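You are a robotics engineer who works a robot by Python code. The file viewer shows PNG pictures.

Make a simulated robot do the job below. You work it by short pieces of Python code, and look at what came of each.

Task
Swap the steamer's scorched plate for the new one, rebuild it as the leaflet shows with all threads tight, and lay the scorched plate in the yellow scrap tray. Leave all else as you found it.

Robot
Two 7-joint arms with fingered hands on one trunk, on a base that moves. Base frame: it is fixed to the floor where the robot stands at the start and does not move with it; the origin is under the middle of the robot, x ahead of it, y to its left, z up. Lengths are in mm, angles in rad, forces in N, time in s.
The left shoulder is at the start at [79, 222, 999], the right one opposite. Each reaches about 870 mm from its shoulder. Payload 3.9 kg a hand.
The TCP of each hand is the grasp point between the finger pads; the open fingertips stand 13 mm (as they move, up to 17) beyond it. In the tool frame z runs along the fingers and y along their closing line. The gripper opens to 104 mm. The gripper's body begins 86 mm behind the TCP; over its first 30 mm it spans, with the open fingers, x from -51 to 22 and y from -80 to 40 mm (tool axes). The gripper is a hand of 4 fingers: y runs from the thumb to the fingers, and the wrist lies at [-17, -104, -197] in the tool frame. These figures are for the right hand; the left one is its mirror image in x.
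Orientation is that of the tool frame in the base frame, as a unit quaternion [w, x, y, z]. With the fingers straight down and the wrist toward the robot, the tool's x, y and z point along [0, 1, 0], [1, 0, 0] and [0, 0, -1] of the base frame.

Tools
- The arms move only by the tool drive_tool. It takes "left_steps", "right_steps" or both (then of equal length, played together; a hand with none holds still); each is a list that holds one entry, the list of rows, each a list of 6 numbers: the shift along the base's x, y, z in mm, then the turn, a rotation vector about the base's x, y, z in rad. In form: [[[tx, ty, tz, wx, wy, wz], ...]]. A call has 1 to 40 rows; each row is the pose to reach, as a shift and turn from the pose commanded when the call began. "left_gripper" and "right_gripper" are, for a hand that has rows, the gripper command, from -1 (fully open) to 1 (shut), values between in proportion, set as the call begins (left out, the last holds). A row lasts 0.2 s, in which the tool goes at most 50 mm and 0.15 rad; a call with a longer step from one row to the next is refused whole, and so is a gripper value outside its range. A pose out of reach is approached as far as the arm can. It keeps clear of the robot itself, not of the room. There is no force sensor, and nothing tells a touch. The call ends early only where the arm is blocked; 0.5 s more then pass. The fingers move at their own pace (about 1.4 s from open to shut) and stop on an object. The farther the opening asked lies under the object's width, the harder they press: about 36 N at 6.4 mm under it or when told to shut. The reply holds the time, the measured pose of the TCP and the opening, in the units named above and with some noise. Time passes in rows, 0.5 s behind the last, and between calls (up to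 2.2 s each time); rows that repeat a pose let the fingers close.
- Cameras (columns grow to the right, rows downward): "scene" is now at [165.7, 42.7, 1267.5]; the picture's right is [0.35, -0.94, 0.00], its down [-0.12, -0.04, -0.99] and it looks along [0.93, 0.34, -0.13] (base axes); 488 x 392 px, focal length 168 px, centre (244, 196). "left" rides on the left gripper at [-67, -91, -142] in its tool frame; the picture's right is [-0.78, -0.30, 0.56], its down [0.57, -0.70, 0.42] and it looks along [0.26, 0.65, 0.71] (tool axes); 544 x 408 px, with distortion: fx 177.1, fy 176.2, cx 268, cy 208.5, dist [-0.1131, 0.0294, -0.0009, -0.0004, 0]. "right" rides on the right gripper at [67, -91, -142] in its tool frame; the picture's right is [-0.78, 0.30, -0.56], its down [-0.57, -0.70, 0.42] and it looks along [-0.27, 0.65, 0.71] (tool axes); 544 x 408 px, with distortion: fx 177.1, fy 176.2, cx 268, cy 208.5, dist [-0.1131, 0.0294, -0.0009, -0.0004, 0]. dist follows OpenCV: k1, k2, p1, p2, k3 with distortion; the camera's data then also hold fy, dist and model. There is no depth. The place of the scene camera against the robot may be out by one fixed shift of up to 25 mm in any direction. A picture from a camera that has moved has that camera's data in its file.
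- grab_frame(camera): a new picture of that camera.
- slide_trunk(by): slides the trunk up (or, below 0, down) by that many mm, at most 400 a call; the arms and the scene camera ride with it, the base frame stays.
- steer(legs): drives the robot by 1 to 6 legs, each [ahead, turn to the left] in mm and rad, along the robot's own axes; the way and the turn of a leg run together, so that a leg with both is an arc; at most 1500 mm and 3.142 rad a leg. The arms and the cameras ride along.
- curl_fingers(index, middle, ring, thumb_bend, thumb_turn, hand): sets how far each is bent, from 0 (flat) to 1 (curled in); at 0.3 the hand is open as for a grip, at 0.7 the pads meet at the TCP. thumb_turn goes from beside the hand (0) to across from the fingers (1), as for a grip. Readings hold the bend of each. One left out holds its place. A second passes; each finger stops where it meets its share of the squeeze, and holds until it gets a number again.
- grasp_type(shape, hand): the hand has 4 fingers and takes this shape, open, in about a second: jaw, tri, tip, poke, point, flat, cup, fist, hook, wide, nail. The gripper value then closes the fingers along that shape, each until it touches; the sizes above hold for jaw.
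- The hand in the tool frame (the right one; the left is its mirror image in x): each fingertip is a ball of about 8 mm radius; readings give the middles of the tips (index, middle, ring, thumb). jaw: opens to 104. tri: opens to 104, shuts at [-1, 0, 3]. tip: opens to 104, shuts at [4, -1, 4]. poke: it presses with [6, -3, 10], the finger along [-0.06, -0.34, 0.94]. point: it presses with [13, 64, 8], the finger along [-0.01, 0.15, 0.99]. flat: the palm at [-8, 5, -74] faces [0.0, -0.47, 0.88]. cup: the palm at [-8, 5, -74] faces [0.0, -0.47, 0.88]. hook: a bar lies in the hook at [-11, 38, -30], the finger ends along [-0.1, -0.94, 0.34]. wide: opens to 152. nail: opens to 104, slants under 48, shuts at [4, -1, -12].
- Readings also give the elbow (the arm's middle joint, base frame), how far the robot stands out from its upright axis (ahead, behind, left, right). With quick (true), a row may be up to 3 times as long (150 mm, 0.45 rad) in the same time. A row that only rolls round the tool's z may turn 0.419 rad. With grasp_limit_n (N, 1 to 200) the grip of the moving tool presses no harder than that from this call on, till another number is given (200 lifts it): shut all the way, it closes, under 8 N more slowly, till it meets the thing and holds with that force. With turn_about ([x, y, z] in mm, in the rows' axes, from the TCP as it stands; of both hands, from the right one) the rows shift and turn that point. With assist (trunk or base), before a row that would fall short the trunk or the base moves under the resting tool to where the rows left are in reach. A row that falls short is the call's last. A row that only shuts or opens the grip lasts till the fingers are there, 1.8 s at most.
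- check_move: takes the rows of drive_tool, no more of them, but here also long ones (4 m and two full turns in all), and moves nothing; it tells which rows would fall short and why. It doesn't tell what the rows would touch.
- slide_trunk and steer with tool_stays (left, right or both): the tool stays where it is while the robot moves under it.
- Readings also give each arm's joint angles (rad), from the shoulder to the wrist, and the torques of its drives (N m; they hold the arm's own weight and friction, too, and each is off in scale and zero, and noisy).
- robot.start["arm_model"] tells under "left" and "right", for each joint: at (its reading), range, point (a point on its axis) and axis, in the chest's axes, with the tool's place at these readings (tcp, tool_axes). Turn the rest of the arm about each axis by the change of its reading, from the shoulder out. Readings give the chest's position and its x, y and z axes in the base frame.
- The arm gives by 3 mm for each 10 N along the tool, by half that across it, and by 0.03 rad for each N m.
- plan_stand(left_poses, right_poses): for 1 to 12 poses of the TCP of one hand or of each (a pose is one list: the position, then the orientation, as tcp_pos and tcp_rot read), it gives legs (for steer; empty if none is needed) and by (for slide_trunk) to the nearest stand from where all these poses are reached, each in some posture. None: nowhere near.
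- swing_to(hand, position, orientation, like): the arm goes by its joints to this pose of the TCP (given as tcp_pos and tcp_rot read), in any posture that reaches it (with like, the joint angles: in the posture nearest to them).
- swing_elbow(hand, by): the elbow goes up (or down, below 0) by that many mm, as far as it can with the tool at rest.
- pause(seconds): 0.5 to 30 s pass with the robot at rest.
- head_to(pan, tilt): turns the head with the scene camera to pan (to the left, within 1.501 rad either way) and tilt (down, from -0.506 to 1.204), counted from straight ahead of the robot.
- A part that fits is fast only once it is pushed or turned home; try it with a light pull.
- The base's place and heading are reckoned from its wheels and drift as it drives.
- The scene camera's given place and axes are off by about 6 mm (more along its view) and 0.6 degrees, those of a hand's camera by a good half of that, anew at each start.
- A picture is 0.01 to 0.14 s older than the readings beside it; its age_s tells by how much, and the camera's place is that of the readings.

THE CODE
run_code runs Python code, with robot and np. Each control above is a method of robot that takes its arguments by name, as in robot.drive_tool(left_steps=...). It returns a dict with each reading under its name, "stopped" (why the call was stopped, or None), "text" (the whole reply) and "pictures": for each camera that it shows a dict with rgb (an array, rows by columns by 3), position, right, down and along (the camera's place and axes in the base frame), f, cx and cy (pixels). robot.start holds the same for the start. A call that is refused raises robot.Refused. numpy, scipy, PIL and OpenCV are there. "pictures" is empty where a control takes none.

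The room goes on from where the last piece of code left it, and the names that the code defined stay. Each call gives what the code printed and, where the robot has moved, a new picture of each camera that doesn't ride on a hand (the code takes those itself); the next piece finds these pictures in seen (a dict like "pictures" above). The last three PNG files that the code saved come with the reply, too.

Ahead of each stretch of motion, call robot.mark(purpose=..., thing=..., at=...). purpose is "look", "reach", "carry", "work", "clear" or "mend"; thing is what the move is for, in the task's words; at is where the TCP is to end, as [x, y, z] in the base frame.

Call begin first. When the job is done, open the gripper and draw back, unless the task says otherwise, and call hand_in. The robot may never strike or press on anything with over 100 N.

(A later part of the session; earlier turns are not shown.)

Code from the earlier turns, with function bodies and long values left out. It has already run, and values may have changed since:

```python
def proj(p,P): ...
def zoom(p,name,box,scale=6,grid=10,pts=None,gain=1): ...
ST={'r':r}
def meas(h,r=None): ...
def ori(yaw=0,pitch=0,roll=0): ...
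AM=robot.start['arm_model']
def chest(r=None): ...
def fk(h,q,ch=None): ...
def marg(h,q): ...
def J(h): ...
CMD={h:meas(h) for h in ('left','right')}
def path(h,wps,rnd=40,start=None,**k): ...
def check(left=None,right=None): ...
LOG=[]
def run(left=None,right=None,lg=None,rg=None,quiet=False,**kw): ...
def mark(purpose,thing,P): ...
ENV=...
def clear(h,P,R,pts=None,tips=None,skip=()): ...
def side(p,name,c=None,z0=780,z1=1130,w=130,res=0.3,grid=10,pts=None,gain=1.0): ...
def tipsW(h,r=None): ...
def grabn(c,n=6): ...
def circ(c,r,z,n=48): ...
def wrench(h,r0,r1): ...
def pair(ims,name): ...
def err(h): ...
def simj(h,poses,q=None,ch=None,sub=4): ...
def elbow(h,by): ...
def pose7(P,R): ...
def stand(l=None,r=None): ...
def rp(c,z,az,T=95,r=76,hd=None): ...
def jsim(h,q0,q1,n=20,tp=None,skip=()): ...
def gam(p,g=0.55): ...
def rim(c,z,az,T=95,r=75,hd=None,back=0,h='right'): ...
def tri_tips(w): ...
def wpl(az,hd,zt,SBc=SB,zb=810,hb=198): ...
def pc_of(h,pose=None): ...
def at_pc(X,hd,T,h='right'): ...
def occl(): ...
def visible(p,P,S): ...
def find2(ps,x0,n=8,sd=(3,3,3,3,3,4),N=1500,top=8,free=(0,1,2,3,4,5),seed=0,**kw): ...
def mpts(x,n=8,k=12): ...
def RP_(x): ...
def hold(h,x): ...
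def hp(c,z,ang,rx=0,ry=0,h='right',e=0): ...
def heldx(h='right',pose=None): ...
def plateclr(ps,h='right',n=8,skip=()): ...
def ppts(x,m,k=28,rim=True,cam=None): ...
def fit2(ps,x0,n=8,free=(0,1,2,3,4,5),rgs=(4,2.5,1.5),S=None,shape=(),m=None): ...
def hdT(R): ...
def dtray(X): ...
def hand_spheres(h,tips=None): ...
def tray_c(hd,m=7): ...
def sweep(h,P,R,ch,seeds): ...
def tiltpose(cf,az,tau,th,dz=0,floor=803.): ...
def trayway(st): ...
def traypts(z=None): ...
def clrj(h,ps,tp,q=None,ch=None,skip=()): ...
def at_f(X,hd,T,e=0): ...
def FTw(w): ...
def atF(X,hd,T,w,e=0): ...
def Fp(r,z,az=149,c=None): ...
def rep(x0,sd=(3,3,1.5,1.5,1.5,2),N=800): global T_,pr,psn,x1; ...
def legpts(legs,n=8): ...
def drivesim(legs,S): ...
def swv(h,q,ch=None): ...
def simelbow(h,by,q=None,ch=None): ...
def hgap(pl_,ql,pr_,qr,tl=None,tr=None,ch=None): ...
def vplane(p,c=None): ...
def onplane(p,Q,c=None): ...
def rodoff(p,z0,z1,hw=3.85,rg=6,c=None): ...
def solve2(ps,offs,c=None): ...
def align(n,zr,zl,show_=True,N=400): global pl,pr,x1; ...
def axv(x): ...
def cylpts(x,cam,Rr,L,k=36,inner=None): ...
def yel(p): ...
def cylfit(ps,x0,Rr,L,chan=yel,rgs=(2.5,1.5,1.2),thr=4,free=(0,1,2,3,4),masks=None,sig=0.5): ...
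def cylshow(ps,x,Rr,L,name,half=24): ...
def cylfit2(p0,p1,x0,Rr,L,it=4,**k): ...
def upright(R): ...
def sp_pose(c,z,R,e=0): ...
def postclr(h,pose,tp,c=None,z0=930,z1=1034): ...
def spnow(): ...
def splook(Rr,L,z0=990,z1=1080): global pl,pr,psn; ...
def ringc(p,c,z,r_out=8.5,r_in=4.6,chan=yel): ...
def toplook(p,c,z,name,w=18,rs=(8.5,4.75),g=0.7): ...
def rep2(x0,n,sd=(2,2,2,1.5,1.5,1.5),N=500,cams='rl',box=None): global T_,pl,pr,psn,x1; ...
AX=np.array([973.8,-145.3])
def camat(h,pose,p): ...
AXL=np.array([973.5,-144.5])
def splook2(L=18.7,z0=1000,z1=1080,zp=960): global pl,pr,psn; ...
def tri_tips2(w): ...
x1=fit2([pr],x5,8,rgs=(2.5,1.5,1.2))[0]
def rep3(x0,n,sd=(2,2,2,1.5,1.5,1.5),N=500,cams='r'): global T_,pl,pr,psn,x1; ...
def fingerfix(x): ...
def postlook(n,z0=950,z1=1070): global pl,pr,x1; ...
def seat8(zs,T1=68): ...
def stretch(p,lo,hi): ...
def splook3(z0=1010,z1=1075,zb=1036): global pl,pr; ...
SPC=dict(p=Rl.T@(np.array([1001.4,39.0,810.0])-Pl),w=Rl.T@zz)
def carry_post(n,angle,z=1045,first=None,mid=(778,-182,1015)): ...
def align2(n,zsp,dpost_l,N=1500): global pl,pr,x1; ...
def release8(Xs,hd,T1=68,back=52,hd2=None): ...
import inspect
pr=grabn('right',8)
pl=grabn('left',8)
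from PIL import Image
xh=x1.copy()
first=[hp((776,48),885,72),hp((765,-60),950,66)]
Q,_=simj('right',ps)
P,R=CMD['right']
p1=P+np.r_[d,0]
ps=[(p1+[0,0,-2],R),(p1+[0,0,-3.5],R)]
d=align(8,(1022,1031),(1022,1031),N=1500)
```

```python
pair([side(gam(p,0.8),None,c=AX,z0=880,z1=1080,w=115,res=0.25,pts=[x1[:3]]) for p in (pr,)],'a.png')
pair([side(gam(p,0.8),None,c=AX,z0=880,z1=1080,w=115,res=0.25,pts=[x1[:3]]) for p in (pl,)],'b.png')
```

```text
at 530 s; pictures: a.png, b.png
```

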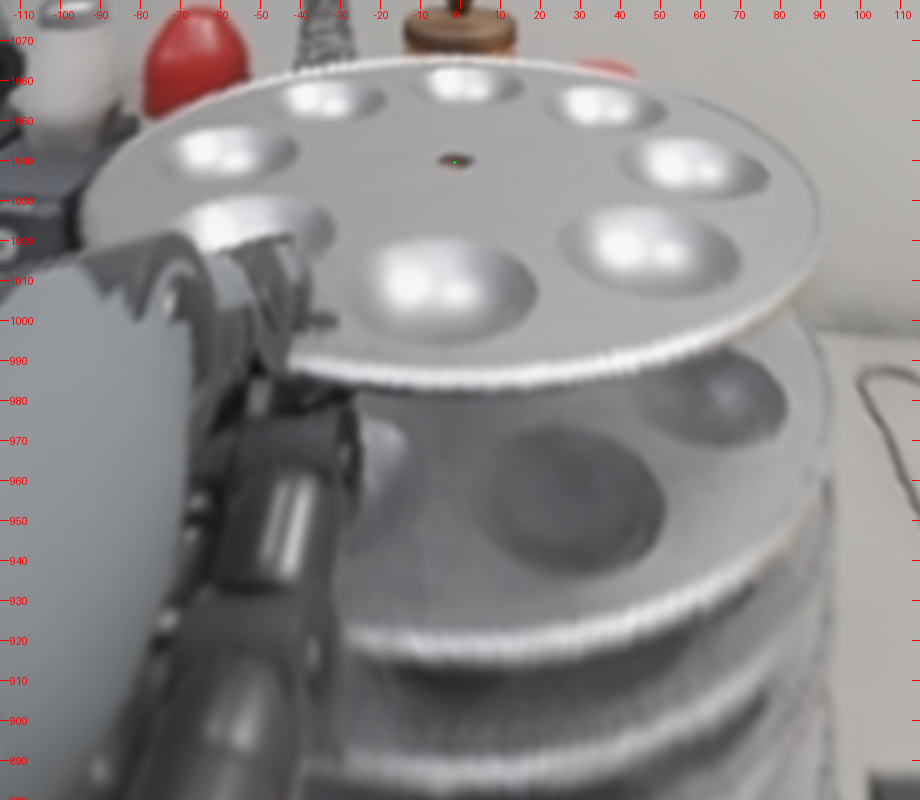

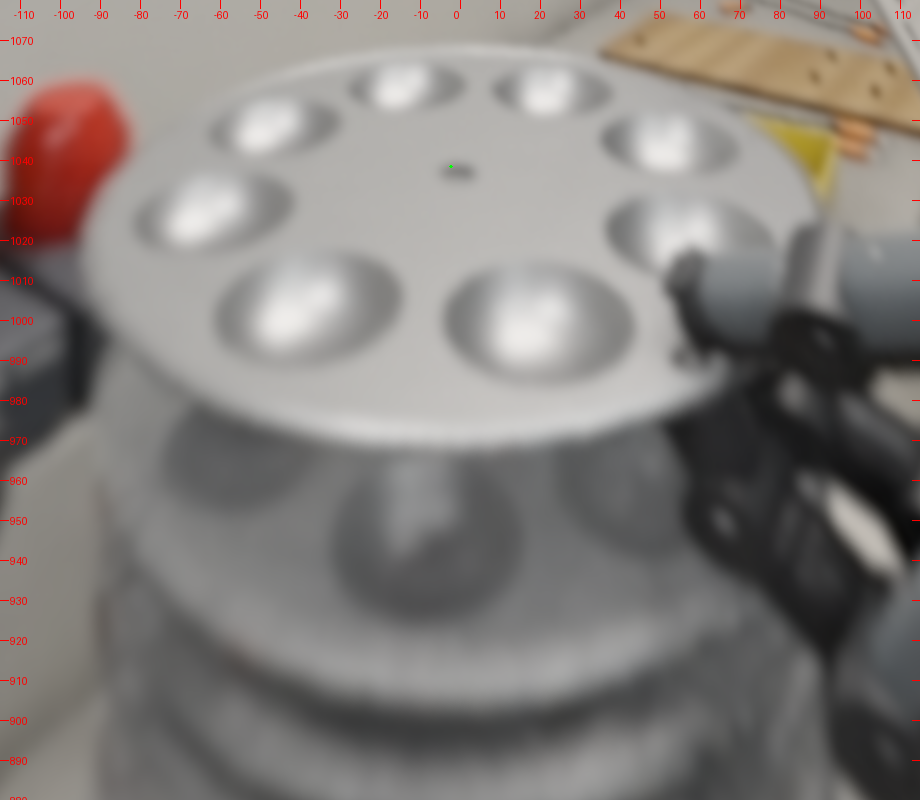

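```python
def rimside(p,zs,sign=1,name=None):
    ims=side(gam(p,0.8),None,c=AX,z0=zs[0],z1=zs[1],w=105,res=0.12)
    w=ims.width;return ims.crop((w-300,0,w,ims.height)) if sign>0 else ims.crop((0,0,300,ims.height))
d=solve2([pr,pl],[2.0,0.5]);print(d.round(2))
P,R=CMD['right'];p1=P+np.r_[d,0]
ps=[(p1+[0,0,-1],R),(p1+[0,0,-1.5],R)]
run(right=ps)
d=align(8,(1022,1031),(1022,1031),N=1500)
pair([rimside(pr,(930,1050),1),rimside(pl,(930,1050),-1)],'b.png')
```

```text
[ 0.76 -1.9 ]
right t 530.3 P [ 897.72 -125.46 1036.6 ] dP [ 0.39 -0.06 -1.49] dR [ 0.04  0.02 -0.17] open 0.0 q [ 1.28  0.39 -1.57  1.78  0.34 -1.6  -1.36] tq [15.26  2.52  8.28  2.99 -1.76 -0.34 -0.07]
plate [ 977.1 -145.4 1036.3    0.9    0.5   51.7] {'med': 0.44, 'n': 379, 'good': 213, 'spread': np.float64(0.2)}
right hole 0.71 1038.0 post -0.75 {'med': 0.24, 'n': 216, 'good': 156}
left hole -0.92 1035.6 post -1.45 {'med': 0.34, 'n': 237, 'good': 158}
shift needed [-0.38  1.42]
at 530 s; pictures: scene, a.png, b.png
```

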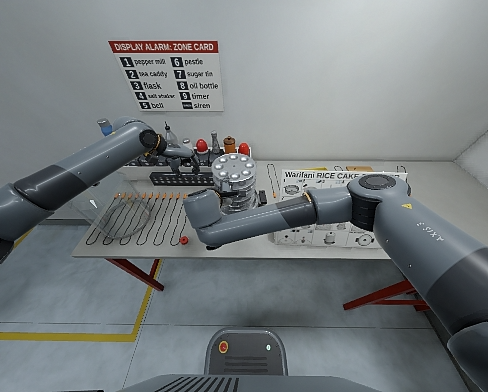

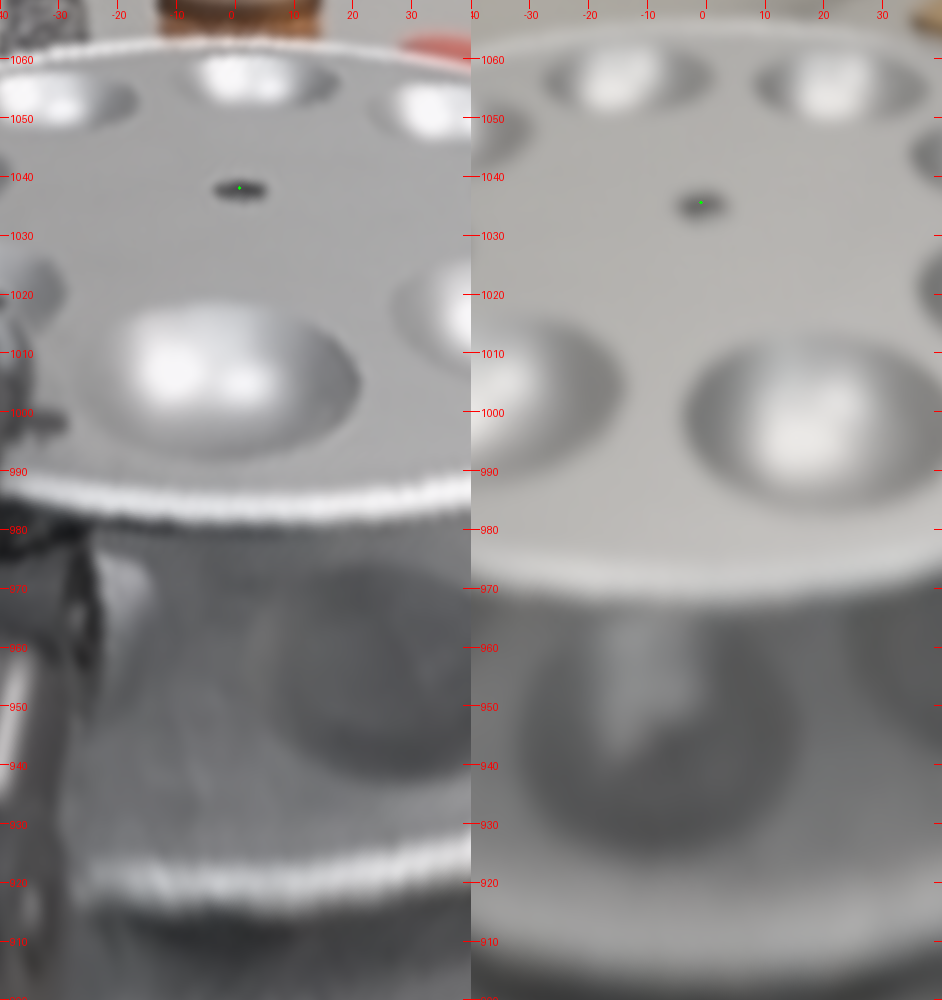

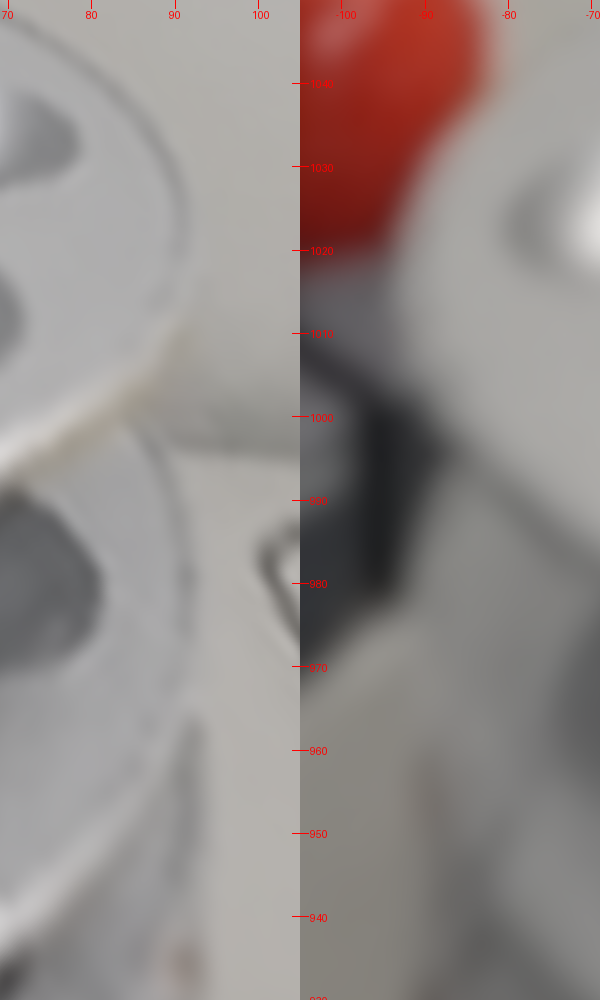

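```python
d=solve2([pr,pl],[0.2,0.7]);print(d.round(2))
P,R=CMD['right'];p1=P+np.r_[d,0]
ps=[(p1+[0,0,z],R) for z in (-1,-3,-5.5,-8)]
r0=ST['r'];run(right=ps);print(wrench('right',r0,ST['r']))
postlook(8)
```

```text
[-0.64 -0.31]
right t 531.3 P [ 898.42 -124.9  1030.2 ] dP [1.72 0.82 0.11] dR [-0.08 -0.24 -0.09] open 0.0 q [ 1.27  0.38 -1.58  1.77  0.32 -1.59 -1.35] tq [14.63  1.59  7.76  2.64 -1.46 -0.2  -0.01]
(array([-0.5,  0.3, -1.3]), array([-0.63, -0.93, -0.52, -0.35,  0.3 ,  0.14,  0.06]))
[ 975.1 -146.5 1034.8    0.7   -3.1   51.5] {'med': 0.48, 'n': 448, 'good': 237, 'spread': np.float64(0.1)} by hand [ 975.9 -145.  1032.5   -0.1   -0.2   50.9]
at 531 s; pictures: scene, a.png
```

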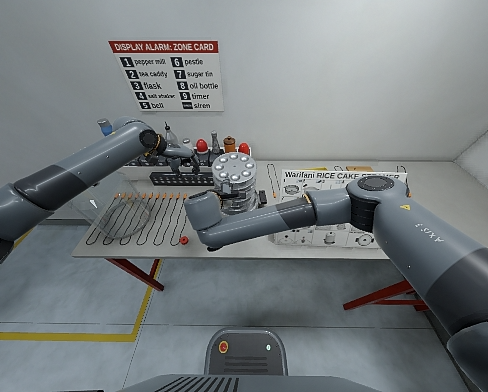

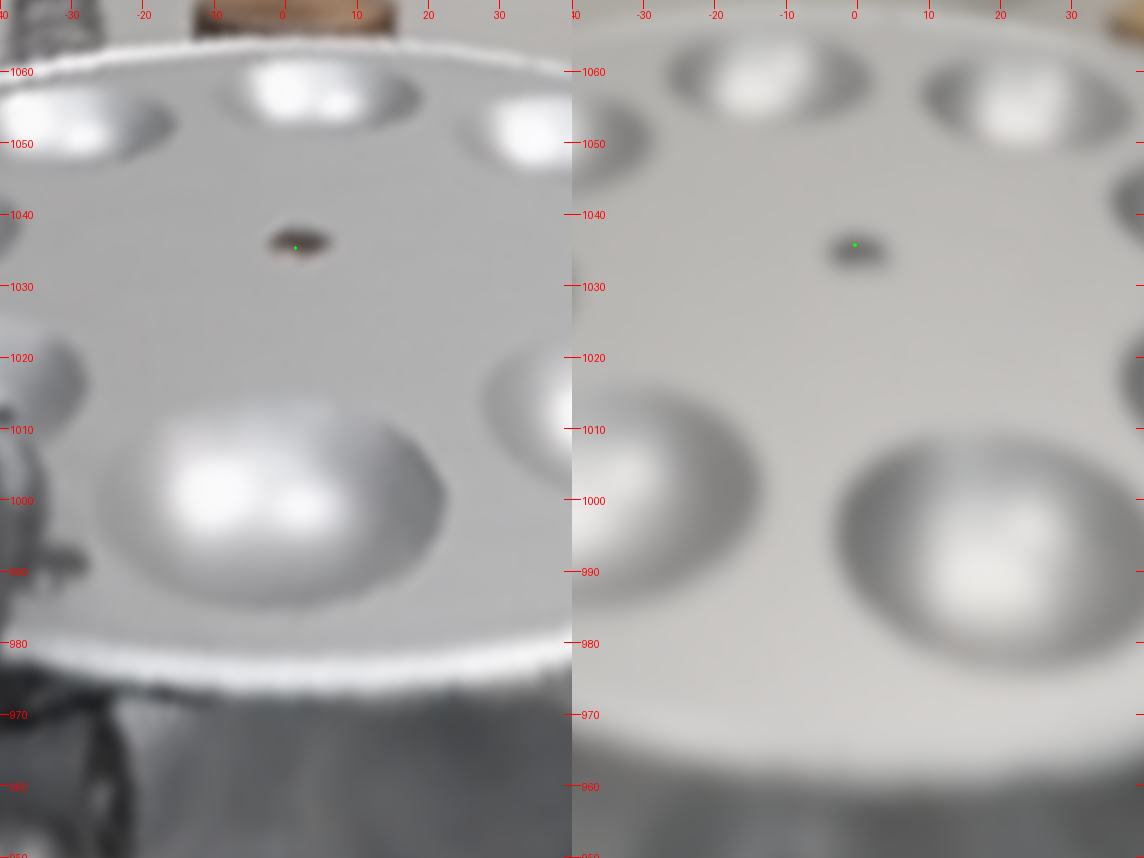

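```python
pr=grabn('right',30);pl=grabn('left',30)
def st(p,g=1.0): return p
ims=[side(p,None,c=AX,z0=1026,z1=1044,w=10,res=0.035,grid=2) for p in (pr,pl)]
ims=[Image.fromarray(np.clip((np.asarray(i,float)-30)*1.8,0,255).astype('uint8')) for i in ims]
pair(ims,'a.png')
pair([rimside(pr,(930,1050),1),rimside(pl,(930,1050),-1)],'b.png')
```

```text
at 531 s; pictures: a.png, b.png
```

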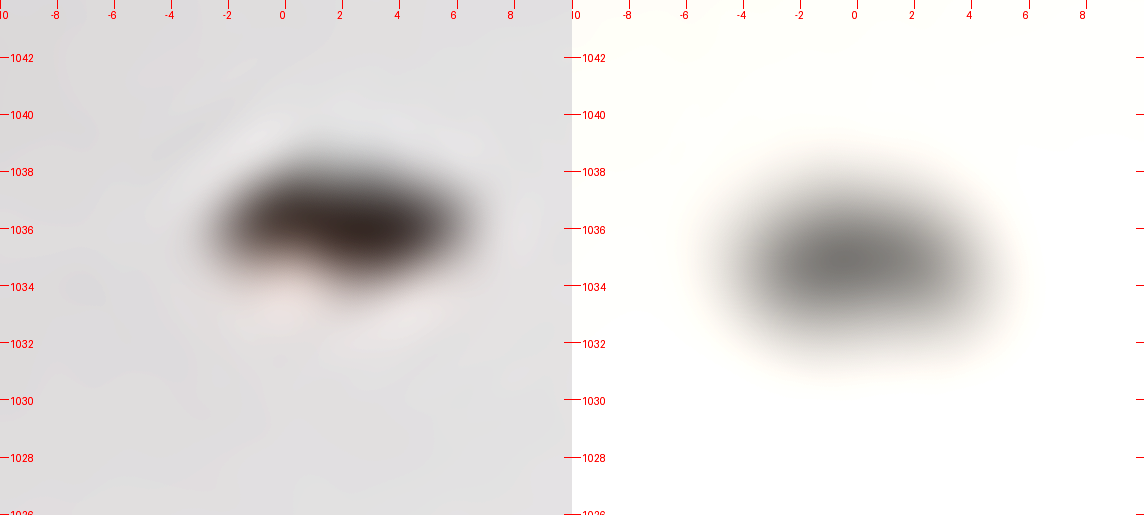

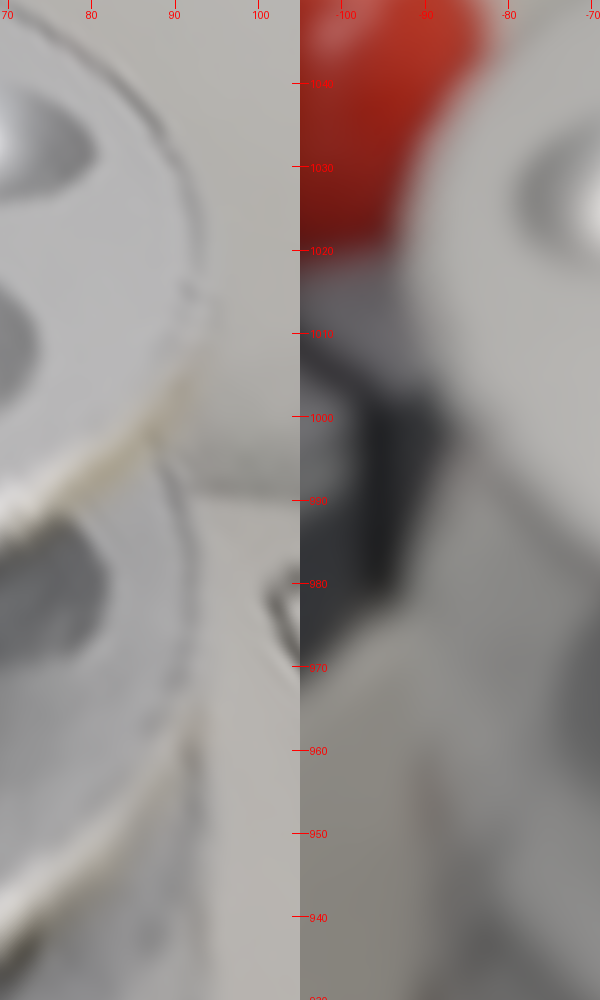

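```python
d=solve2([pr,pl],[-1.5,0.0]);print(d.round(2))
P,R=CMD['right'];p1=P+np.r_[d,0]
ps=[(P+np.r_[d*0.5,2.5],R),(p1+[0,0,3],R),(p1+[0,0,1.5],R),(p1+[0,0,-1],R)]
r0=ST['r'];run(right=ps);print(wrench('right',r0,ST['r']))
postlook(8)
```

```text
[-0.98  1.35]
right t 532.8 P [ 895.64 -122.08 1027.6 ] dP [-0.07  2.28 -1.49] dR [-0.   0.1  0. ] open 0.0 q [ 1.26  0.38 -1.58  1.77  0.32 -1.59 -1.35] tq [15.51  2.35  8.62  3.25 -1.67 -0.42 -0.03]
(array([-0.4, -0.6,  1.9]), array([ 0.88,  0.76,  0.86,  0.61, -0.21, -0.22, -0.02]))
[ 972.6 -143.9 1029.4    1.7   -1.1   51.5] {'med': 0.49, 'n': 409, 'good': 211, 'spread': np.float64(0.4)} by hand [ 973.2 -142.  1029.4   -0.     0.1   51. ]
at 533 s; pictures: scene, a.png
```

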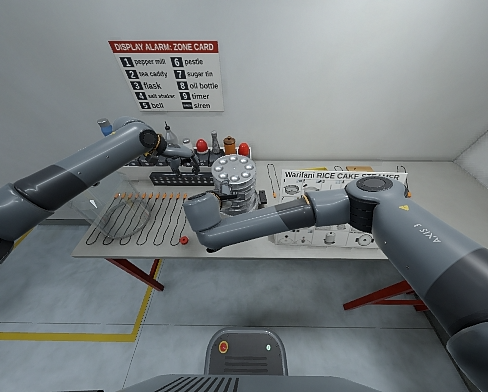

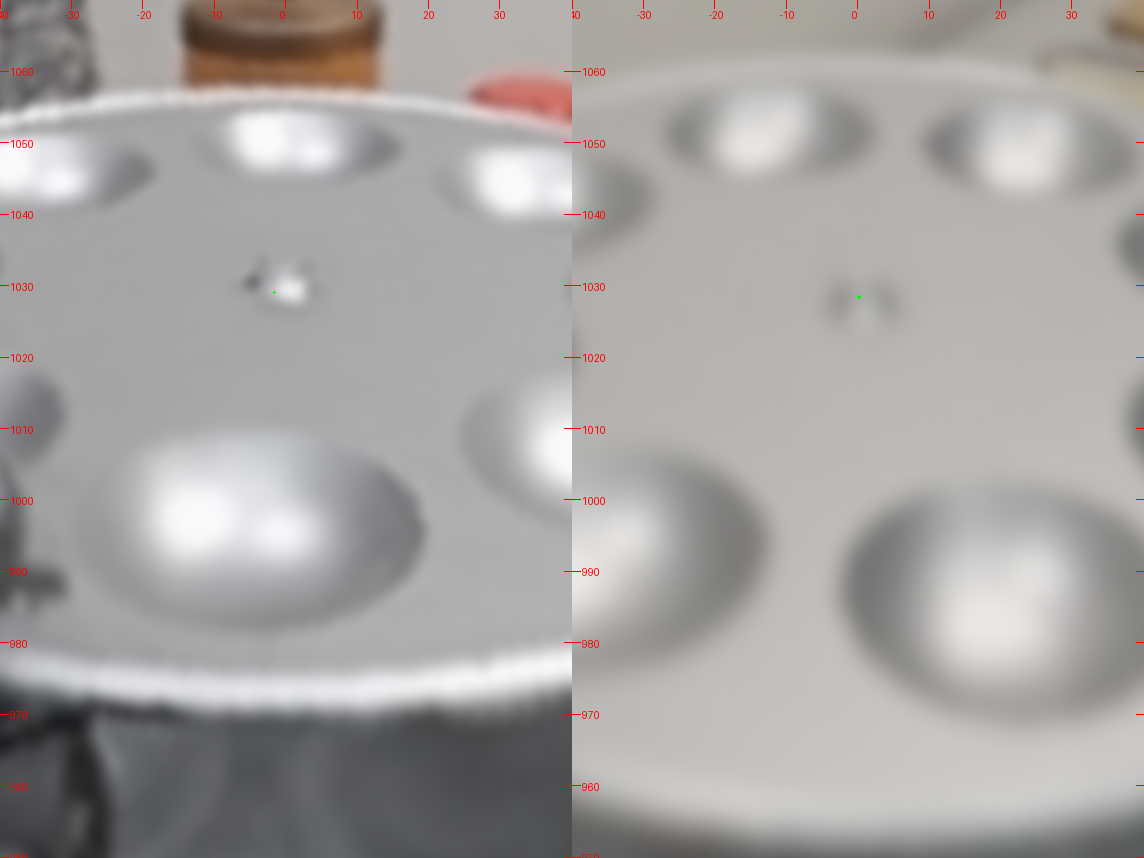

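```python
hold('right',x1)
X=pc_of('right');hd,T=hdT(CMD['right'][1]);e=err('right');Xs=np.r_[X[:2]+[0.3,-1.2],1018.8+1.5+0.8]
ps=path('right',[at_pc(X+(Xs-X)*0.3,hd,T+(68-T)*0.5),at_pc(Xs,hd,68)],rnd=3,v=8,w=0.08,v0=4,v1=3)
print(X.round(1),Xs.round(1),len(ps),hd,T);Q=clrj('right',ps,tri_tips(3),skip=('stack',));assert 'every row' in check(right=ps)
mark('carry','top plate of the steamer',ps[-1][0])
run(right=ps,rg=1,grasp_limit_n=4)
pr=grabn('right',10);pl=grabn('left',10)
x1,inf=find2([pr,pl],np.r_[AX,1019,0,0,51.5],8,sd=(1.5,1.5,3,2.5,3,2),N=1500,top=5);print(x1.round(1),inf)
print(tipsW('right').round(1))
pair([side(gam(p,0.8),None,c=AX,z0=930,z1=1070,w=60,res=0.2,pts=[x1[:3]]) for p in (pr,pl)],'a.png')
```

```text
[ 899.4 -123.4 1029.5] [ 899.7 -124.6 1021.1] 6 179.31514421122264 90.65527858812221
least-motion 0.1 [ 1.24  0.42 -1.33  1.78  0.74 -1.55 -1.51] {'post': (59, 18, 5)}
right t 534.5 P [ 894.52 -124.53 1021.2 ] dP [-1.58  0.98 -0.82] dR [-0.4   0.02  0.01] open 0.0 q [ 1.24  0.41 -1.34  1.77  0.74 -1.55 -1.51] tq [15.77  1.62  8.4   2.92 -1.28 -0.15  0.11]
[ 974.3 -146.4 1018.3    0.5    1.1   51.8] {'med': 0.35, 'n': 491, 'good': 331, 'spread': np.float64(0.0)}
[[ 896.2 -132.2 1012.9]
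 [ 895.8 -113.8 1013.5]
 [ 839.5  -94.1 1049.2]
 [ 900.  -125.9 1027.7]]
at 534 s; pictures: scene, a.png
```

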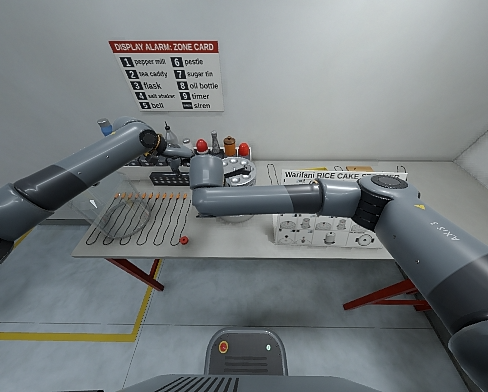

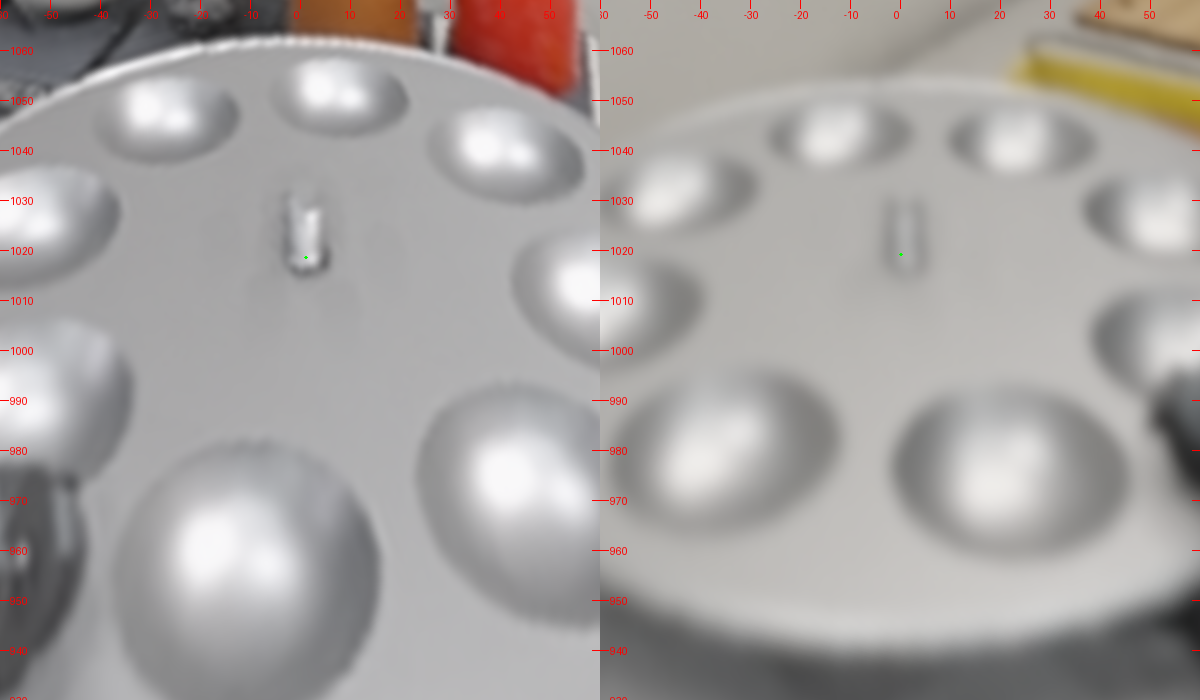

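```python
def yawof(R): return np.degrees(np.arctan2(R[1,1],R[0,1]))
print(len(LOG),[k for k in LOG[0].keys()])
for i,r in enumerate(LOG[:48]):
    Pl,Rl=meas('left',r);Pr,Rr_=meas('right',r)
    print(i,round(r['time'],1) if 'time' in r else '',Pl.round(0),round(yawof(Rl)),round(r['left_opening'],1),'|',Pr.round(0),np.round(hdT(Rr_)),round(r['right_opening'],1),'tq7',r['left_joint torques'][4:])
```

```text
241 ['stopped', 'text', 'clock', 'left_tcp_pos', 'left_tcp_rot', 'left_opening', 'left_shape', 'left_bend', 'left_fingertips', 'left_joint angles', 'left_joint torques', 'left_elbow', 'right_tcp_pos', 'right_tcp_rot', 'right_opening', 'right_shape', 'right_bend', 'right_fingertips', 'right_joint angles', 'right_joint torques', 'right_elbow', "right joints allow a turn about the tool's z of", 'trunk travel left (down, up)', 'robot x, y, heading', 'stands out', 'chest position', 'chest axes', 'head pan, tilt', 'pictures']
0  [ 856.  118. 1334.] 0 103.7 | [ 735. -470.  917.] [158.  16.] 103.8 tq7 [-0.96, 0.41, 0.06]
1  [ 857.  118. 1334.] 0 103.7 | [ 735. -643.  912.] [156.  16.] 103.8 tq7 [-0.93, 0.38, 0.07]
2  [ 857.  116. 1334.] 0 103.7 | [ 812. -265.  930.] [132.  34.] 103.8 tq7 [-0.91, 0.4, 0.06]
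3  [ 960. -149. 1163.] -20 80.4 | [ 812. -265.  930.] [132.  34.] 103.8 tq7 [-1.5, 0.3, 0.07]
4  [ 956. -145. 1097.] -20 80.4 | [ 812. -265.  930.] [132.  34.] 103.8 tq7 [-1.64, 0.39, 0.04]
5  [ 958. -144. 1094.] -20 80.4 | [ 812. -265.  930.] [132.  34.] 103.8 tq7 [-1.64, 0.28, 0.09]
6  [ 958. -144. 1094.] -20 34.5 | [ 812. -265.  930.] [132.  34.] 103.8 tq7 [-1.69, 0.3, 0.08]
7  [ 959. -146. 1116.] -20 28.0 | [ 812. -265.  930.] [132.  34.] 103.8 tq7 [-2.37, 0.57, 0.14]
8  [ 959. -147. 1328.] -20 27.9 | [ 812. -265.  930.] [132.  34.] 103.8 tq7 [-2.12, 0.61, 0.13]
9  [ 880.  340. 1068.] 5 27.9 | [ 813. -264.  933.] [132.  34.] 103.8 tq7 [-0.94, 0.8, 0.04]
10  [ 879.  339. 1056.] 5 27.9 | [ 813. -264.  933.] [132.  34.] 103.8 tq7 [-1.04, 0.76, 0.09]
11  [ 879.  339. 1051.] 5 27.9 | [ 813. -264.  933.] [132.  34.] 103.8 tq7 [-1.09, 0.75, 0.08]
12  [ 879.  339. 1051.] 5 27.9 | [ 813. -264.  933.] [132.  34.] 103.8 tq7 [-0.78, 0.62, 0.06]
13  [ 880.  340. 1051.] 5 60.4 | [ 812. -264.  932.] [132.  34.] 103.8 tq7 [-0.83, 0.42, 0.08]
14  [ 958. -144. 1038.] -130 62.4 | [ 812. -264.  932.] [132.  34.] 103.8 tq7 [0.04, 0.01, 0.06]
15  [ 960. -146. 1035.] -130 62.4 | [ 812. -264.  932.] [132.  34.] 103.8 tq7 [-0.03, -0.06, 0.07]
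16  [ 958. -145. 1035.] -130 15.6 | [ 812. -264.  932.] [132.  34.] 103.8 tq7 [0.56, 0.18, 0.03]
17  [ 957. -145. 1035.] -101 13.8 | [ 812. -264.  931.] [132.  34.] 103.8 tq7 [-0.99, 1.22, 0.07]
18  [ 961. -145. 1035.] -100 47.9 | [ 814. -265.  931.] [132.  34.] 103.8 tq7 [-0.12, 0.15, 0.07]
19  [ 960. -145. 1035.] -60 47.9 | [ 814. -265.  931.] [132.  34.] 103.8 tq7 [-0.92, 0.46, 0.09]
20  [ 959. -145. 1034.] -60 25.2 | [ 814. -264.  931.] [132.  34.] 103.8 tq7 [-0.89, 0.57, 0.05]
21  [ 960. -145. 1035.] -100 18.9 | [ 814. -264.  931.] [132.  34.] 103.8 tq7 [0.13, 0.36, 0.0]
22  [ 958. -145. 1035.] -129 17.4 | [ 812. -264.  932.] [132.  34.] 103.8 tq7 [0.32, 0.27, -0.18]
23  [ 958. -143. 1033.] -129 16.9 | [ 837. -237. 1008.] [132.  34.] 103.8 tq7 [0.47, 0.71, -0.24]
24  [ 958. -143. 1033.] -129 16.8 | [ 841. -232. 1009.] [132.  35.] 103.2 tq7 [0.47, 0.74, -0.24]
25  [ 958. -142. 1033.] -129 14.5 | [ 843. -229. 1007.] [132.  35.] 101.5 tq7 [1.11, 0.74, -0.22]
26  [ 962. -146. 1033.] -85 12.4 | [ 846. -231. 1007.] [132.  35.] 104.1 tq7 [0.01, -0.14, 0.3]
27  [ 959. -146. 1034.] -85 58.9 | [ 843. -229. 1007.] [133.  35.] 102.8 tq7 [-0.36, 0.25, 0.06]
28  [ 969. -146. 1035.] -155 59.6 | [ 919. -207. 1022.] [227.  23.] 101.7 tq7 [-0.09, -0.29, 0.07]
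29  [ 970. -147. 1035.] -155 59.6 | [ 918. -206. 1018.] [228.  23.] 101.7 tq7 [-0.04, -0.29, 0.08]
30  [ 970. -147. 1035.] -155 19.3 | [ 918. -206. 1018.] [227.  23.] 101.7 tq7 [-0.09, -0.27, 0.04]
31  [ 970. -147. 1035.] -155 18.7 | [ 921. -204. 1017.] [227.  23.] 101.7 tq7 [0.21, -0.21, 0.07]
32  [ 970. -147. 1035.] -155 15.9 | [ 920. -202. 1016.] [227.  23.] 97.3 tq7 [0.57, -0.07, 0.07]
33  [ 971. -149. 1034.] -95 15.9 | [ 920. -203. 1016.] [227.  22.] 92.9 tq7 [1.36, 0.12, 0.18]
34  [ 971. -149. 1034.] -95 16.0 | [ 810. -229. 1008.] [204.  22.] 102.4 tq7 [0.5, 0.13, 0.06]
35  [ 969. -147. 1035.] 70 15.8 | [ 799. -229.  932.] [204.  22.] 102.4 tq7 [-1.6, -0.49, 0.09]
36  [ 969. -147. 1035.] -150 46.0 | [ 798. -229.  932.] [204.  22.] 102.4 tq7 [-0.17, -0.29, 0.09]
37  [ 968. -148. 1035.] -150 22.7 | [ 799. -229.  932.] [204.  22.] 102.4 tq7 [0.59, -0.22, 0.08]
38  [ 970. -148. 1036.] 70 22.4 | [ 799. -229.  930.] [204.  22.] 102.4 tq7 [-0.11, -0.5, -0.09]
39  [ 969. -147. 1037.] -150 45.9 | [ 797. -229.  931.] [204.  22.] 102.4 tq7 [-0.15, -0.33, 0.1]
40  [ 969. -147. 1037.] -150 22.3 | [ 798. -229.  931.] [204.  22.] 102.4 tq7 [0.26, -0.33, 0.04]
41  [ 970. -147. 1039.] 70 19.1 | [ 798. -229.  930.] [204.  22.] 102.4 tq7 [-1.05, -0.44, 0.06]
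42  [ 968. -149. 1037.] -150 45.2 | [ 797. -229.  930.] [204.  23.] 102.4 tq7 [-0.16, -0.38, 0.08]
43  [ 969. -148. 1037.] -150 21.2 | [ 798. -229.  930.] [204.  23.] 102.4 tq7 [0.46, -0.34, 0.08]
44  [ 971. -148. 1038.] 70 20.1 | [ 798. -228.  930.] [204.  22.] 102.4 tq7 [-1.54, -0.62, 0.06]
45  [ 969. -149. 1038.] -150 45.2 | [ 797. -229.  930.] [204.  23.] 102.4 tq7 [-0.18, -0.32, 0.11]
46  [ 969. -149. 1038.] -150 21.7 | [ 797. -229.  930.] [204.  23.] 102.4 tq7 [-0.09, -0.35, 0.05]
47  [ 971. -146. 1039.] 70 19.9 | [ 798. -228.  930.] [204.  22.] 102.4 tq7 [-1.3, -0.33, 0.07]
at 534 s; pictures: none, as the robot has not moved
```

```python
for i,r in enumerate(LOG[48:62]):
    Pl,Rl=meas('left',r);Pr,Rr_=meas('right',r)
    print(i+48,Pl.round(1),round(yawof(Rl)),round(r['left_opening'],1),r['left_fingertips'])
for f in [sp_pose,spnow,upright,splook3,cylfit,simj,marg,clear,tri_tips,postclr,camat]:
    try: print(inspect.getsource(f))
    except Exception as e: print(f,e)
print(SPC)
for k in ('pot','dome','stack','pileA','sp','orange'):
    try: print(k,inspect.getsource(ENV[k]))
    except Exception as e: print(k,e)
print(J('left'),J('right'),chest(ST['r']))
```

```text
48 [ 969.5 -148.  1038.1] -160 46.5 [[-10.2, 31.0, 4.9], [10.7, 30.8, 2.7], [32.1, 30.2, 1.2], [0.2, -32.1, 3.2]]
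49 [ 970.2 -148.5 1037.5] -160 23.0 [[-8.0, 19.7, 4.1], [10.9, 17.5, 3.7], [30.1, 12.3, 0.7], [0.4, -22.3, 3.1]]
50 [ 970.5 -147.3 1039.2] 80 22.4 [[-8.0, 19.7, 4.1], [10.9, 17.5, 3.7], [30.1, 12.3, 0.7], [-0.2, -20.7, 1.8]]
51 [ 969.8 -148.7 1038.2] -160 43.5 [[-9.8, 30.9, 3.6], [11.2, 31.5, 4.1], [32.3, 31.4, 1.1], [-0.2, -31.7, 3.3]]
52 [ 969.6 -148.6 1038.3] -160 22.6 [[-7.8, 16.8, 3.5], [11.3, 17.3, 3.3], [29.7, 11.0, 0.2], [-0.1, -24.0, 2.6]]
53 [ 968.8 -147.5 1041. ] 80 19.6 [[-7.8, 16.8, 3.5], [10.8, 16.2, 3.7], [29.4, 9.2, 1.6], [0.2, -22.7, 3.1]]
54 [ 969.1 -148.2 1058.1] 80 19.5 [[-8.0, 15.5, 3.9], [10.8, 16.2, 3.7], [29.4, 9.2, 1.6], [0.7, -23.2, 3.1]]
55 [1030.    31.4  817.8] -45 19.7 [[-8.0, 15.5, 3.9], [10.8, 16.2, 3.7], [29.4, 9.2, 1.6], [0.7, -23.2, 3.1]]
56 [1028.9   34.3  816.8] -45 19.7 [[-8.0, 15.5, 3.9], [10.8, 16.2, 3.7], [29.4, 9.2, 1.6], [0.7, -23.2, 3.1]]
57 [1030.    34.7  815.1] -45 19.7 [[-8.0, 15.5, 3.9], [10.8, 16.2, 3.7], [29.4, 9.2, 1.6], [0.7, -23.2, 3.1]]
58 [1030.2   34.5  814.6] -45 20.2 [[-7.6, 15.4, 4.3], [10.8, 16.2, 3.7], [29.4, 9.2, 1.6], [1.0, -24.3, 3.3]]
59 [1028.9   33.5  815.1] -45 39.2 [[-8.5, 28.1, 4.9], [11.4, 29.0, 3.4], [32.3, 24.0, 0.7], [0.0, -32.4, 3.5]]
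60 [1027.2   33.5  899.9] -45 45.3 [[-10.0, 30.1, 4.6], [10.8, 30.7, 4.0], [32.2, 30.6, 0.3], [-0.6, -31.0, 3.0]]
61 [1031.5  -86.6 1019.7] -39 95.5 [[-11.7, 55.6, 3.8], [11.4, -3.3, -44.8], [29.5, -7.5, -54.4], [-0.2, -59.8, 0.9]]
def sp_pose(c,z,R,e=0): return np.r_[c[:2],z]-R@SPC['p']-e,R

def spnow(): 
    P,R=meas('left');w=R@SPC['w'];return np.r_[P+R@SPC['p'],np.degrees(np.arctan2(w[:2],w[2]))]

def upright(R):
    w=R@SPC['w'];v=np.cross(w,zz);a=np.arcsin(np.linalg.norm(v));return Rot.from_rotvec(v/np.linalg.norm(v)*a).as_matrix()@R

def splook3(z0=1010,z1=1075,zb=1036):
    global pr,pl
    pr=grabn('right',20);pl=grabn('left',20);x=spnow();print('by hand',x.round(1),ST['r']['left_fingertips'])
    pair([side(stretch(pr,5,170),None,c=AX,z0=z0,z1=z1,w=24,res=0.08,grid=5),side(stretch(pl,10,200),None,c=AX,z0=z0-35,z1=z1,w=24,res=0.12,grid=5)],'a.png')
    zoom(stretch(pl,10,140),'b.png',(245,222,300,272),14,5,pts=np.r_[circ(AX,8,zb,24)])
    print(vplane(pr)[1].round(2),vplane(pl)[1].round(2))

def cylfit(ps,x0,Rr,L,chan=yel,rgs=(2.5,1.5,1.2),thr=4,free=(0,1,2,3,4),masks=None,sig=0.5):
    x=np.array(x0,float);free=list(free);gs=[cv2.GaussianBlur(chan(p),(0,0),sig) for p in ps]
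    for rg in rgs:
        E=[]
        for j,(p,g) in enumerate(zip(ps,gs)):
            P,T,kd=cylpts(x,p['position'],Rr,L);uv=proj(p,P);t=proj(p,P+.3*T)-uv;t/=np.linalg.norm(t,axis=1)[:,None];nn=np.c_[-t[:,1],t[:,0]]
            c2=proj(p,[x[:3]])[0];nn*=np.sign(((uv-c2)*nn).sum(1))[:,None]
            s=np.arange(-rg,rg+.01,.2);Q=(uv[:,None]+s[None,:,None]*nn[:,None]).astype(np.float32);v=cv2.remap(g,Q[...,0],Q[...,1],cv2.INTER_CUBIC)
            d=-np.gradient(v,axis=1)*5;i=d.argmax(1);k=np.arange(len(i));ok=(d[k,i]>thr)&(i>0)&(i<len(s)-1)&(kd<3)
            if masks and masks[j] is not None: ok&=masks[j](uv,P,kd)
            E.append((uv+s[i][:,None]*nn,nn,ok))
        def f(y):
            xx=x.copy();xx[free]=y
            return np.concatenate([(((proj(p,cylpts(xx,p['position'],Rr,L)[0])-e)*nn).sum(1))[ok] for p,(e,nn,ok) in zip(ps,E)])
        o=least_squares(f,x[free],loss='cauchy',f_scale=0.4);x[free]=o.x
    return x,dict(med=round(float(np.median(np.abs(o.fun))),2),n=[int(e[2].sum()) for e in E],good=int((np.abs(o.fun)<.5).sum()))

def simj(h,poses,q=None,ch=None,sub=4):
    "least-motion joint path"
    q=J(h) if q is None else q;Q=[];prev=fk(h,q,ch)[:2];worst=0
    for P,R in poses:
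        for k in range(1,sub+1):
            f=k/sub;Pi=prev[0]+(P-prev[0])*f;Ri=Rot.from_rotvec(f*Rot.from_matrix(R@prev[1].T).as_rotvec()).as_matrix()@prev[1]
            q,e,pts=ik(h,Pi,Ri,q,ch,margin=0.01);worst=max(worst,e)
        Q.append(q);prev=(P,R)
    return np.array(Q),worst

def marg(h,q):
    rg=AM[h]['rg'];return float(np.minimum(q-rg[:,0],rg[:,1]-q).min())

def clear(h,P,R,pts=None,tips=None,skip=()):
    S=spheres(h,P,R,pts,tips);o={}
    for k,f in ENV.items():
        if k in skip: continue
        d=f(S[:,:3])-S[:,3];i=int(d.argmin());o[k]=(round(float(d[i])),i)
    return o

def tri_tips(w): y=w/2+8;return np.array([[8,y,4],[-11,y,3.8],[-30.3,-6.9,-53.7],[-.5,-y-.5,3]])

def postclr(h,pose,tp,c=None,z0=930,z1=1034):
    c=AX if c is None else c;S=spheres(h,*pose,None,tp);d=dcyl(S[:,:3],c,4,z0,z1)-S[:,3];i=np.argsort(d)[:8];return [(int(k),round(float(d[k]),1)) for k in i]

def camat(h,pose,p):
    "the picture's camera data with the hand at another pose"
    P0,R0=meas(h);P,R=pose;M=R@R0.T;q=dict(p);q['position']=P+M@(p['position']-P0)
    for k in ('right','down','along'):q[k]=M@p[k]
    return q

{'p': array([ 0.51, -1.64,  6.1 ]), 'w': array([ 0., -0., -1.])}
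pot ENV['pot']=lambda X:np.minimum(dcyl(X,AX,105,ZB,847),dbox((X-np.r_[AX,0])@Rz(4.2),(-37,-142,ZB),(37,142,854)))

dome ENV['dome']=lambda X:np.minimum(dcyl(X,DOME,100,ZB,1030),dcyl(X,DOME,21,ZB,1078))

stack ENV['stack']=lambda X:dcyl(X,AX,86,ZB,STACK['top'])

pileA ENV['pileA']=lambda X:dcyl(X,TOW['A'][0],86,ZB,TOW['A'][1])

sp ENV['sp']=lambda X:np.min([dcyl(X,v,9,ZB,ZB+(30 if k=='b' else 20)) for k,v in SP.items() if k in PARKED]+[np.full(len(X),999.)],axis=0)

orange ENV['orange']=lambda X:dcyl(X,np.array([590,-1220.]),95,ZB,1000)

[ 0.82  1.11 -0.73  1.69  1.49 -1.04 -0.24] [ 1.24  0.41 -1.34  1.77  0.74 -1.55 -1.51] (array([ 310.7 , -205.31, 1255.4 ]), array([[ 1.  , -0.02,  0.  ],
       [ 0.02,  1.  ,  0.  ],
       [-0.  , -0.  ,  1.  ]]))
at 534 s; pictures: none, as the robot has not moved
```

```python
psn=grabn('scene',10);pl=grabn('left',10)
def red(p): a=p['rgb'];return a[...,0]-0.5*(a[...,1]+a[...,2])
for p in (psn,pl): print(p['cam'],proj(p,[[778,56,812]]))
u,v=proj(psn,[[778,56,812]])[0].astype(int)
cc=np.r_[circ((778,56),15,818.5,24),circ((778,56),15,805.5,24)]
zoom(psn,'a.png',(u-15,v-15,u+15,v+15),20,5,pts=cc)
u,v=proj(pl,[[778,56,812]])[0].astype(int)
zoom(pl,'b.png',(u-20,v-20,u+20,v+20),15,5,pts=cc)
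for y0 in (-48,):
    ps=path('left',[(np.r_[AXL,1060],ori(-60)),(np.r_[AXL,1037],ori(-60))]);Q,w=simj('left',ps);q0=Q[-1];print(q0.round(2),w)
    for sgn in (1,-1):
        q=q0.copy();out=[]
        for y in np.arange(-60,-60+sgn*170,sgn*10):
            Q,w=simj('left',[(np.r_[AXL,1037],ori(y))],q=q);q=Q[-1];out.append((int(y),round(w,1),round(marg('left',q),2)))
        print(out)
```

```text
scene [[183.45 239.6 ]]
left [[443.17 326.97]]
[ 1.09  0.73 -0.88  1.49  1.41 -1.11 -0.23] 0.11000991080074678
[(-60, 0.0, 0.9), (-50, 0.0, 0.93), (-40, 0.0, 0.88), (-30, 0.0, 0.85), (-20, 0.0, 0.82), (-10, 0.2, 0.73), (0, 0.2, 0.62), (10, 0.2, 0.51), (20, 0.1, 0.4), (30, 0.1, 0.3), (40, 0.1, 0.2), (50, 0.1, 0.11), (60, 0.2, 0.04), (70, 0.2, 0.01), (80, 0.0, 0.01), (90, 0.2, 0.01), (100, 0.0, 0.01)]
[(-60, 0.0, 0.9), (-70, 0.0, 0.83), (-80, 0.0, 0.74), (-90, 0.0, 0.63), (-100, 0.0, 0.52), (-110, 0.0, 0.4), (-120, 3.5, 0.25), (-130, 19.6, 0.16), (-140, 38.5, 0.08), (-150, 40.0, 0.02), (-160, 43.3, 0.01), (-170, 43.1, 0.01), (-180, 46.6, 0.01), (-190, 54.0, 0.01), (-200, 45.5, 0.01), (-210, 59.2, 0.01), (-220, 41.3, 0.01)]
at 534 s; pictures: a.png, b.png
```

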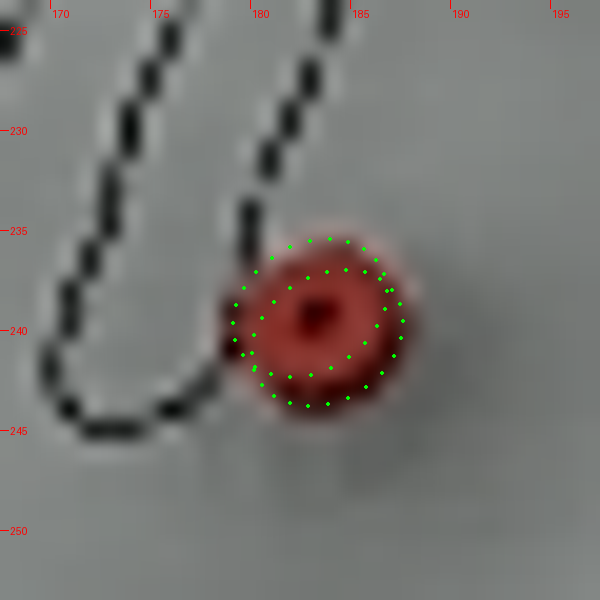

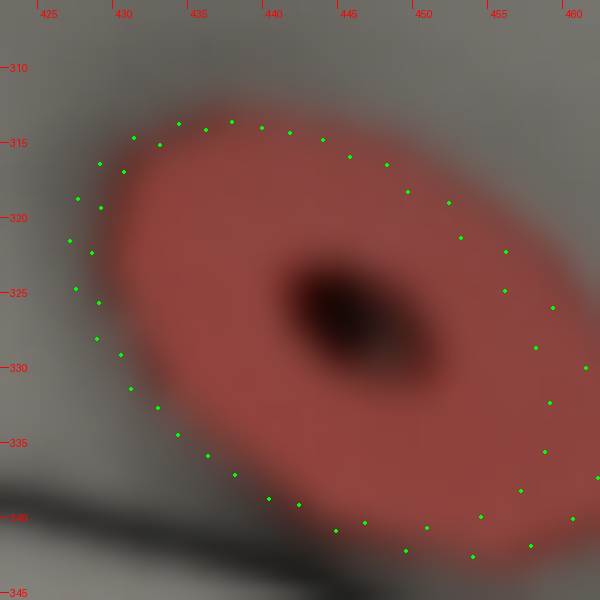

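```python
import re
def ck(h,ps):
    t=check(**{h:ps});return t[:t.find(h+' fingertips')] if h+' fingertips' in t else t[:500]
base=[(np.r_[AXL,1080],ori(-48)),(np.r_[AXL,1037],ori(-48))]
for ymax in (60,80,100,120):
    print(ymax,ck('left',base+[(np.r_[AXL,1037],ori(y)) for y in np.r_[np.linspace(-30,ymax,8),np.linspace(ymax-20,-110,10)]])[:400])
for ymin in (-115,-120,-130):
    print(ymin,ck('left',base+[(np.r_[AXL,1037],ori(y)) for y in np.linspace(-50,ymin,6)])[:400])
q=q0.copy()
for y in list(range(-60,121,20))+list(range(100,-121,-20)):
    Q,w=simj('left',[(np.r_[AXL,1037],ori(y))],q=q);q=Q[-1];print(y,round(w,1),q.round(2),fk('left',q)[2][3].round(0))
print(AM['left']['rg'].T.round(2))
```

```text
60 left hand would fall short: row 4, 5, 6, 7, 8, 9, 10, 11, 12, 13, 14 (row 4: the arm would meet the other arm; short by 0.0 mm and 0.052 rad; another posture of the arm reaches the last pose; with assist the robot looks for a place from which the rows are in reach)

80 left hand would fall short: row 4, 5, 6, 7, 8, 9, 10, 11, 12, 13, 14, 15 (row 4: the arm would meet the other arm; short by 0.0 mm and 0.07 rad; another posture of the arm reaches the last pose; with assist the robot looks for a place from which the rows are in reach)

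100 left hand would fall short: row 4, 5, 6, 7, 8, 9, 10, 11, 12, 13, 14, 15, 16 (row 4: the arm would meet the other arm; short by 0.0 mm and 0.157 rad; another posture of the arm reaches the last pose; with assist the robot looks for a place from which the rows are in reach)

120 left hand would fall short: row 4, 5, 6, 7, 8, 9, 10, 11, 12, 13, 14, 15, 16 (row 4: the arm would meet the other arm; short by 0.0 mm and 0.192 rad; another posture of the arm reaches the last pose; with assist the robot looks for a place from which the rows are in reach)

-115 every row is in reach

-120 every row is in reach

-130 left hand would fall short: row 8 (row 8: the arm is stretched; short by 1.0 mm and 0.209 rad; no clear posture reaches the last pose from here; it does with the base 100.0 mm ahead and 0.0 to the left; it does with the tool turned by [0.262, -0.454, 0.0] rad about the base axes; with assist the robot looks for a place from which the rows are in reach)

-60 0.0 [ 1.09  0.73 -0.88  1.49  1.41 -1.11 -0.23] [ 644.  148. 1192.]
-40 0.0 [ 1.06  0.77 -0.93  1.63  1.12 -1.08  0.29] [ 636.  159. 1187.]
-20 0.0 [ 1.05  0.75 -0.97  1.69  0.85 -1.19  0.75] [ 636.  153. 1179.]
0 0.0 [ 1.06  0.67 -1.    1.68  0.67 -1.38  1.12] [ 644.  135. 1173.]
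20 0.0 [ 1.09  0.57 -1.02  1.6   0.58 -1.6   1.43] [ 655.  105. 1170.]
40 0.0 [ 1.14  0.45 -1.02  1.46  0.55 -1.8   1.69] [ 665.   68. 1170.]
60 0.0 [ 1.19  0.31 -1.    1.26  0.55 -1.97  1.94] [ 671.   26. 1174.]
80 0.1 [ 1.4   0.28 -1.22  1.05  0.93 -2.    2.3 ] [ 684.   -2. 1224.]
100 0.2 [ 1.54  0.11 -1.35  0.65  1.2  -2.    2.5 ] [ 677.  -62. 1248.]
120 18.4 [ 1.65  0.07 -1.54  0.51  1.58 -2.    2.77] [ 673.  -79. 1269.]
100 0.0 [ 1.64  0.13 -1.61  0.68  1.5  -1.91  2.53] [ 678.  -63. 1272.]
80 0.1 [ 1.66  0.35 -1.64  1.1   1.41 -1.78  2.42] [ 687.   -5. 1295.]
60 0.0 [ 1.67  0.5  -1.68  1.37  1.29 -1.62  2.24] [ 685.   37. 1310.]
40 0.0 [ 1.67  0.64 -1.7   1.56  1.16 -1.44  2.03] [ 678.   75. 1320.]
20 0.0 [ 1.66  0.76 -1.72  1.68  1.06 -1.22  1.78] [ 668.  109. 1325.]
0 0.0 [ 1.64  0.86 -1.73  1.74  1.02 -0.98  1.47] [ 656.  136. 1327.]
-20 0.0 [ 1.63  0.93 -1.73  1.73  1.14 -0.75  1.06] [ 647.  153. 1329.]
-40 0.0 [ 1.63  0.94 -1.7   1.66  1.49 -0.61  0.45] [ 645.  155. 1330.]
-60 0.0 [ 1.54  0.89 -1.52  1.49  1.89 -0.73 -0.26] [ 652.  150. 1308.]
-80 0.0 [ 1.46  0.78 -1.35  1.25  2.09 -1.01 -0.8 ] [ 665.  127. 1283.]
-100 0.0 [ 1.46  0.6  -1.24  0.93  2.16 -1.32 -1.23] [ 681.   80. 1269.]
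-120 4.6 [ 1.46  0.23 -0.66  0.4   1.59 -1.76 -1.65] [ 686.  -15. 1252.]
[[-1.15 -0.4  -2.57  0.03 -2.86 -2.01 -3.  ]
 [ 2.97  2.57  2.57  2.51  2.86  2.01  3.  ]]
at 534 s; pictures: scene
```

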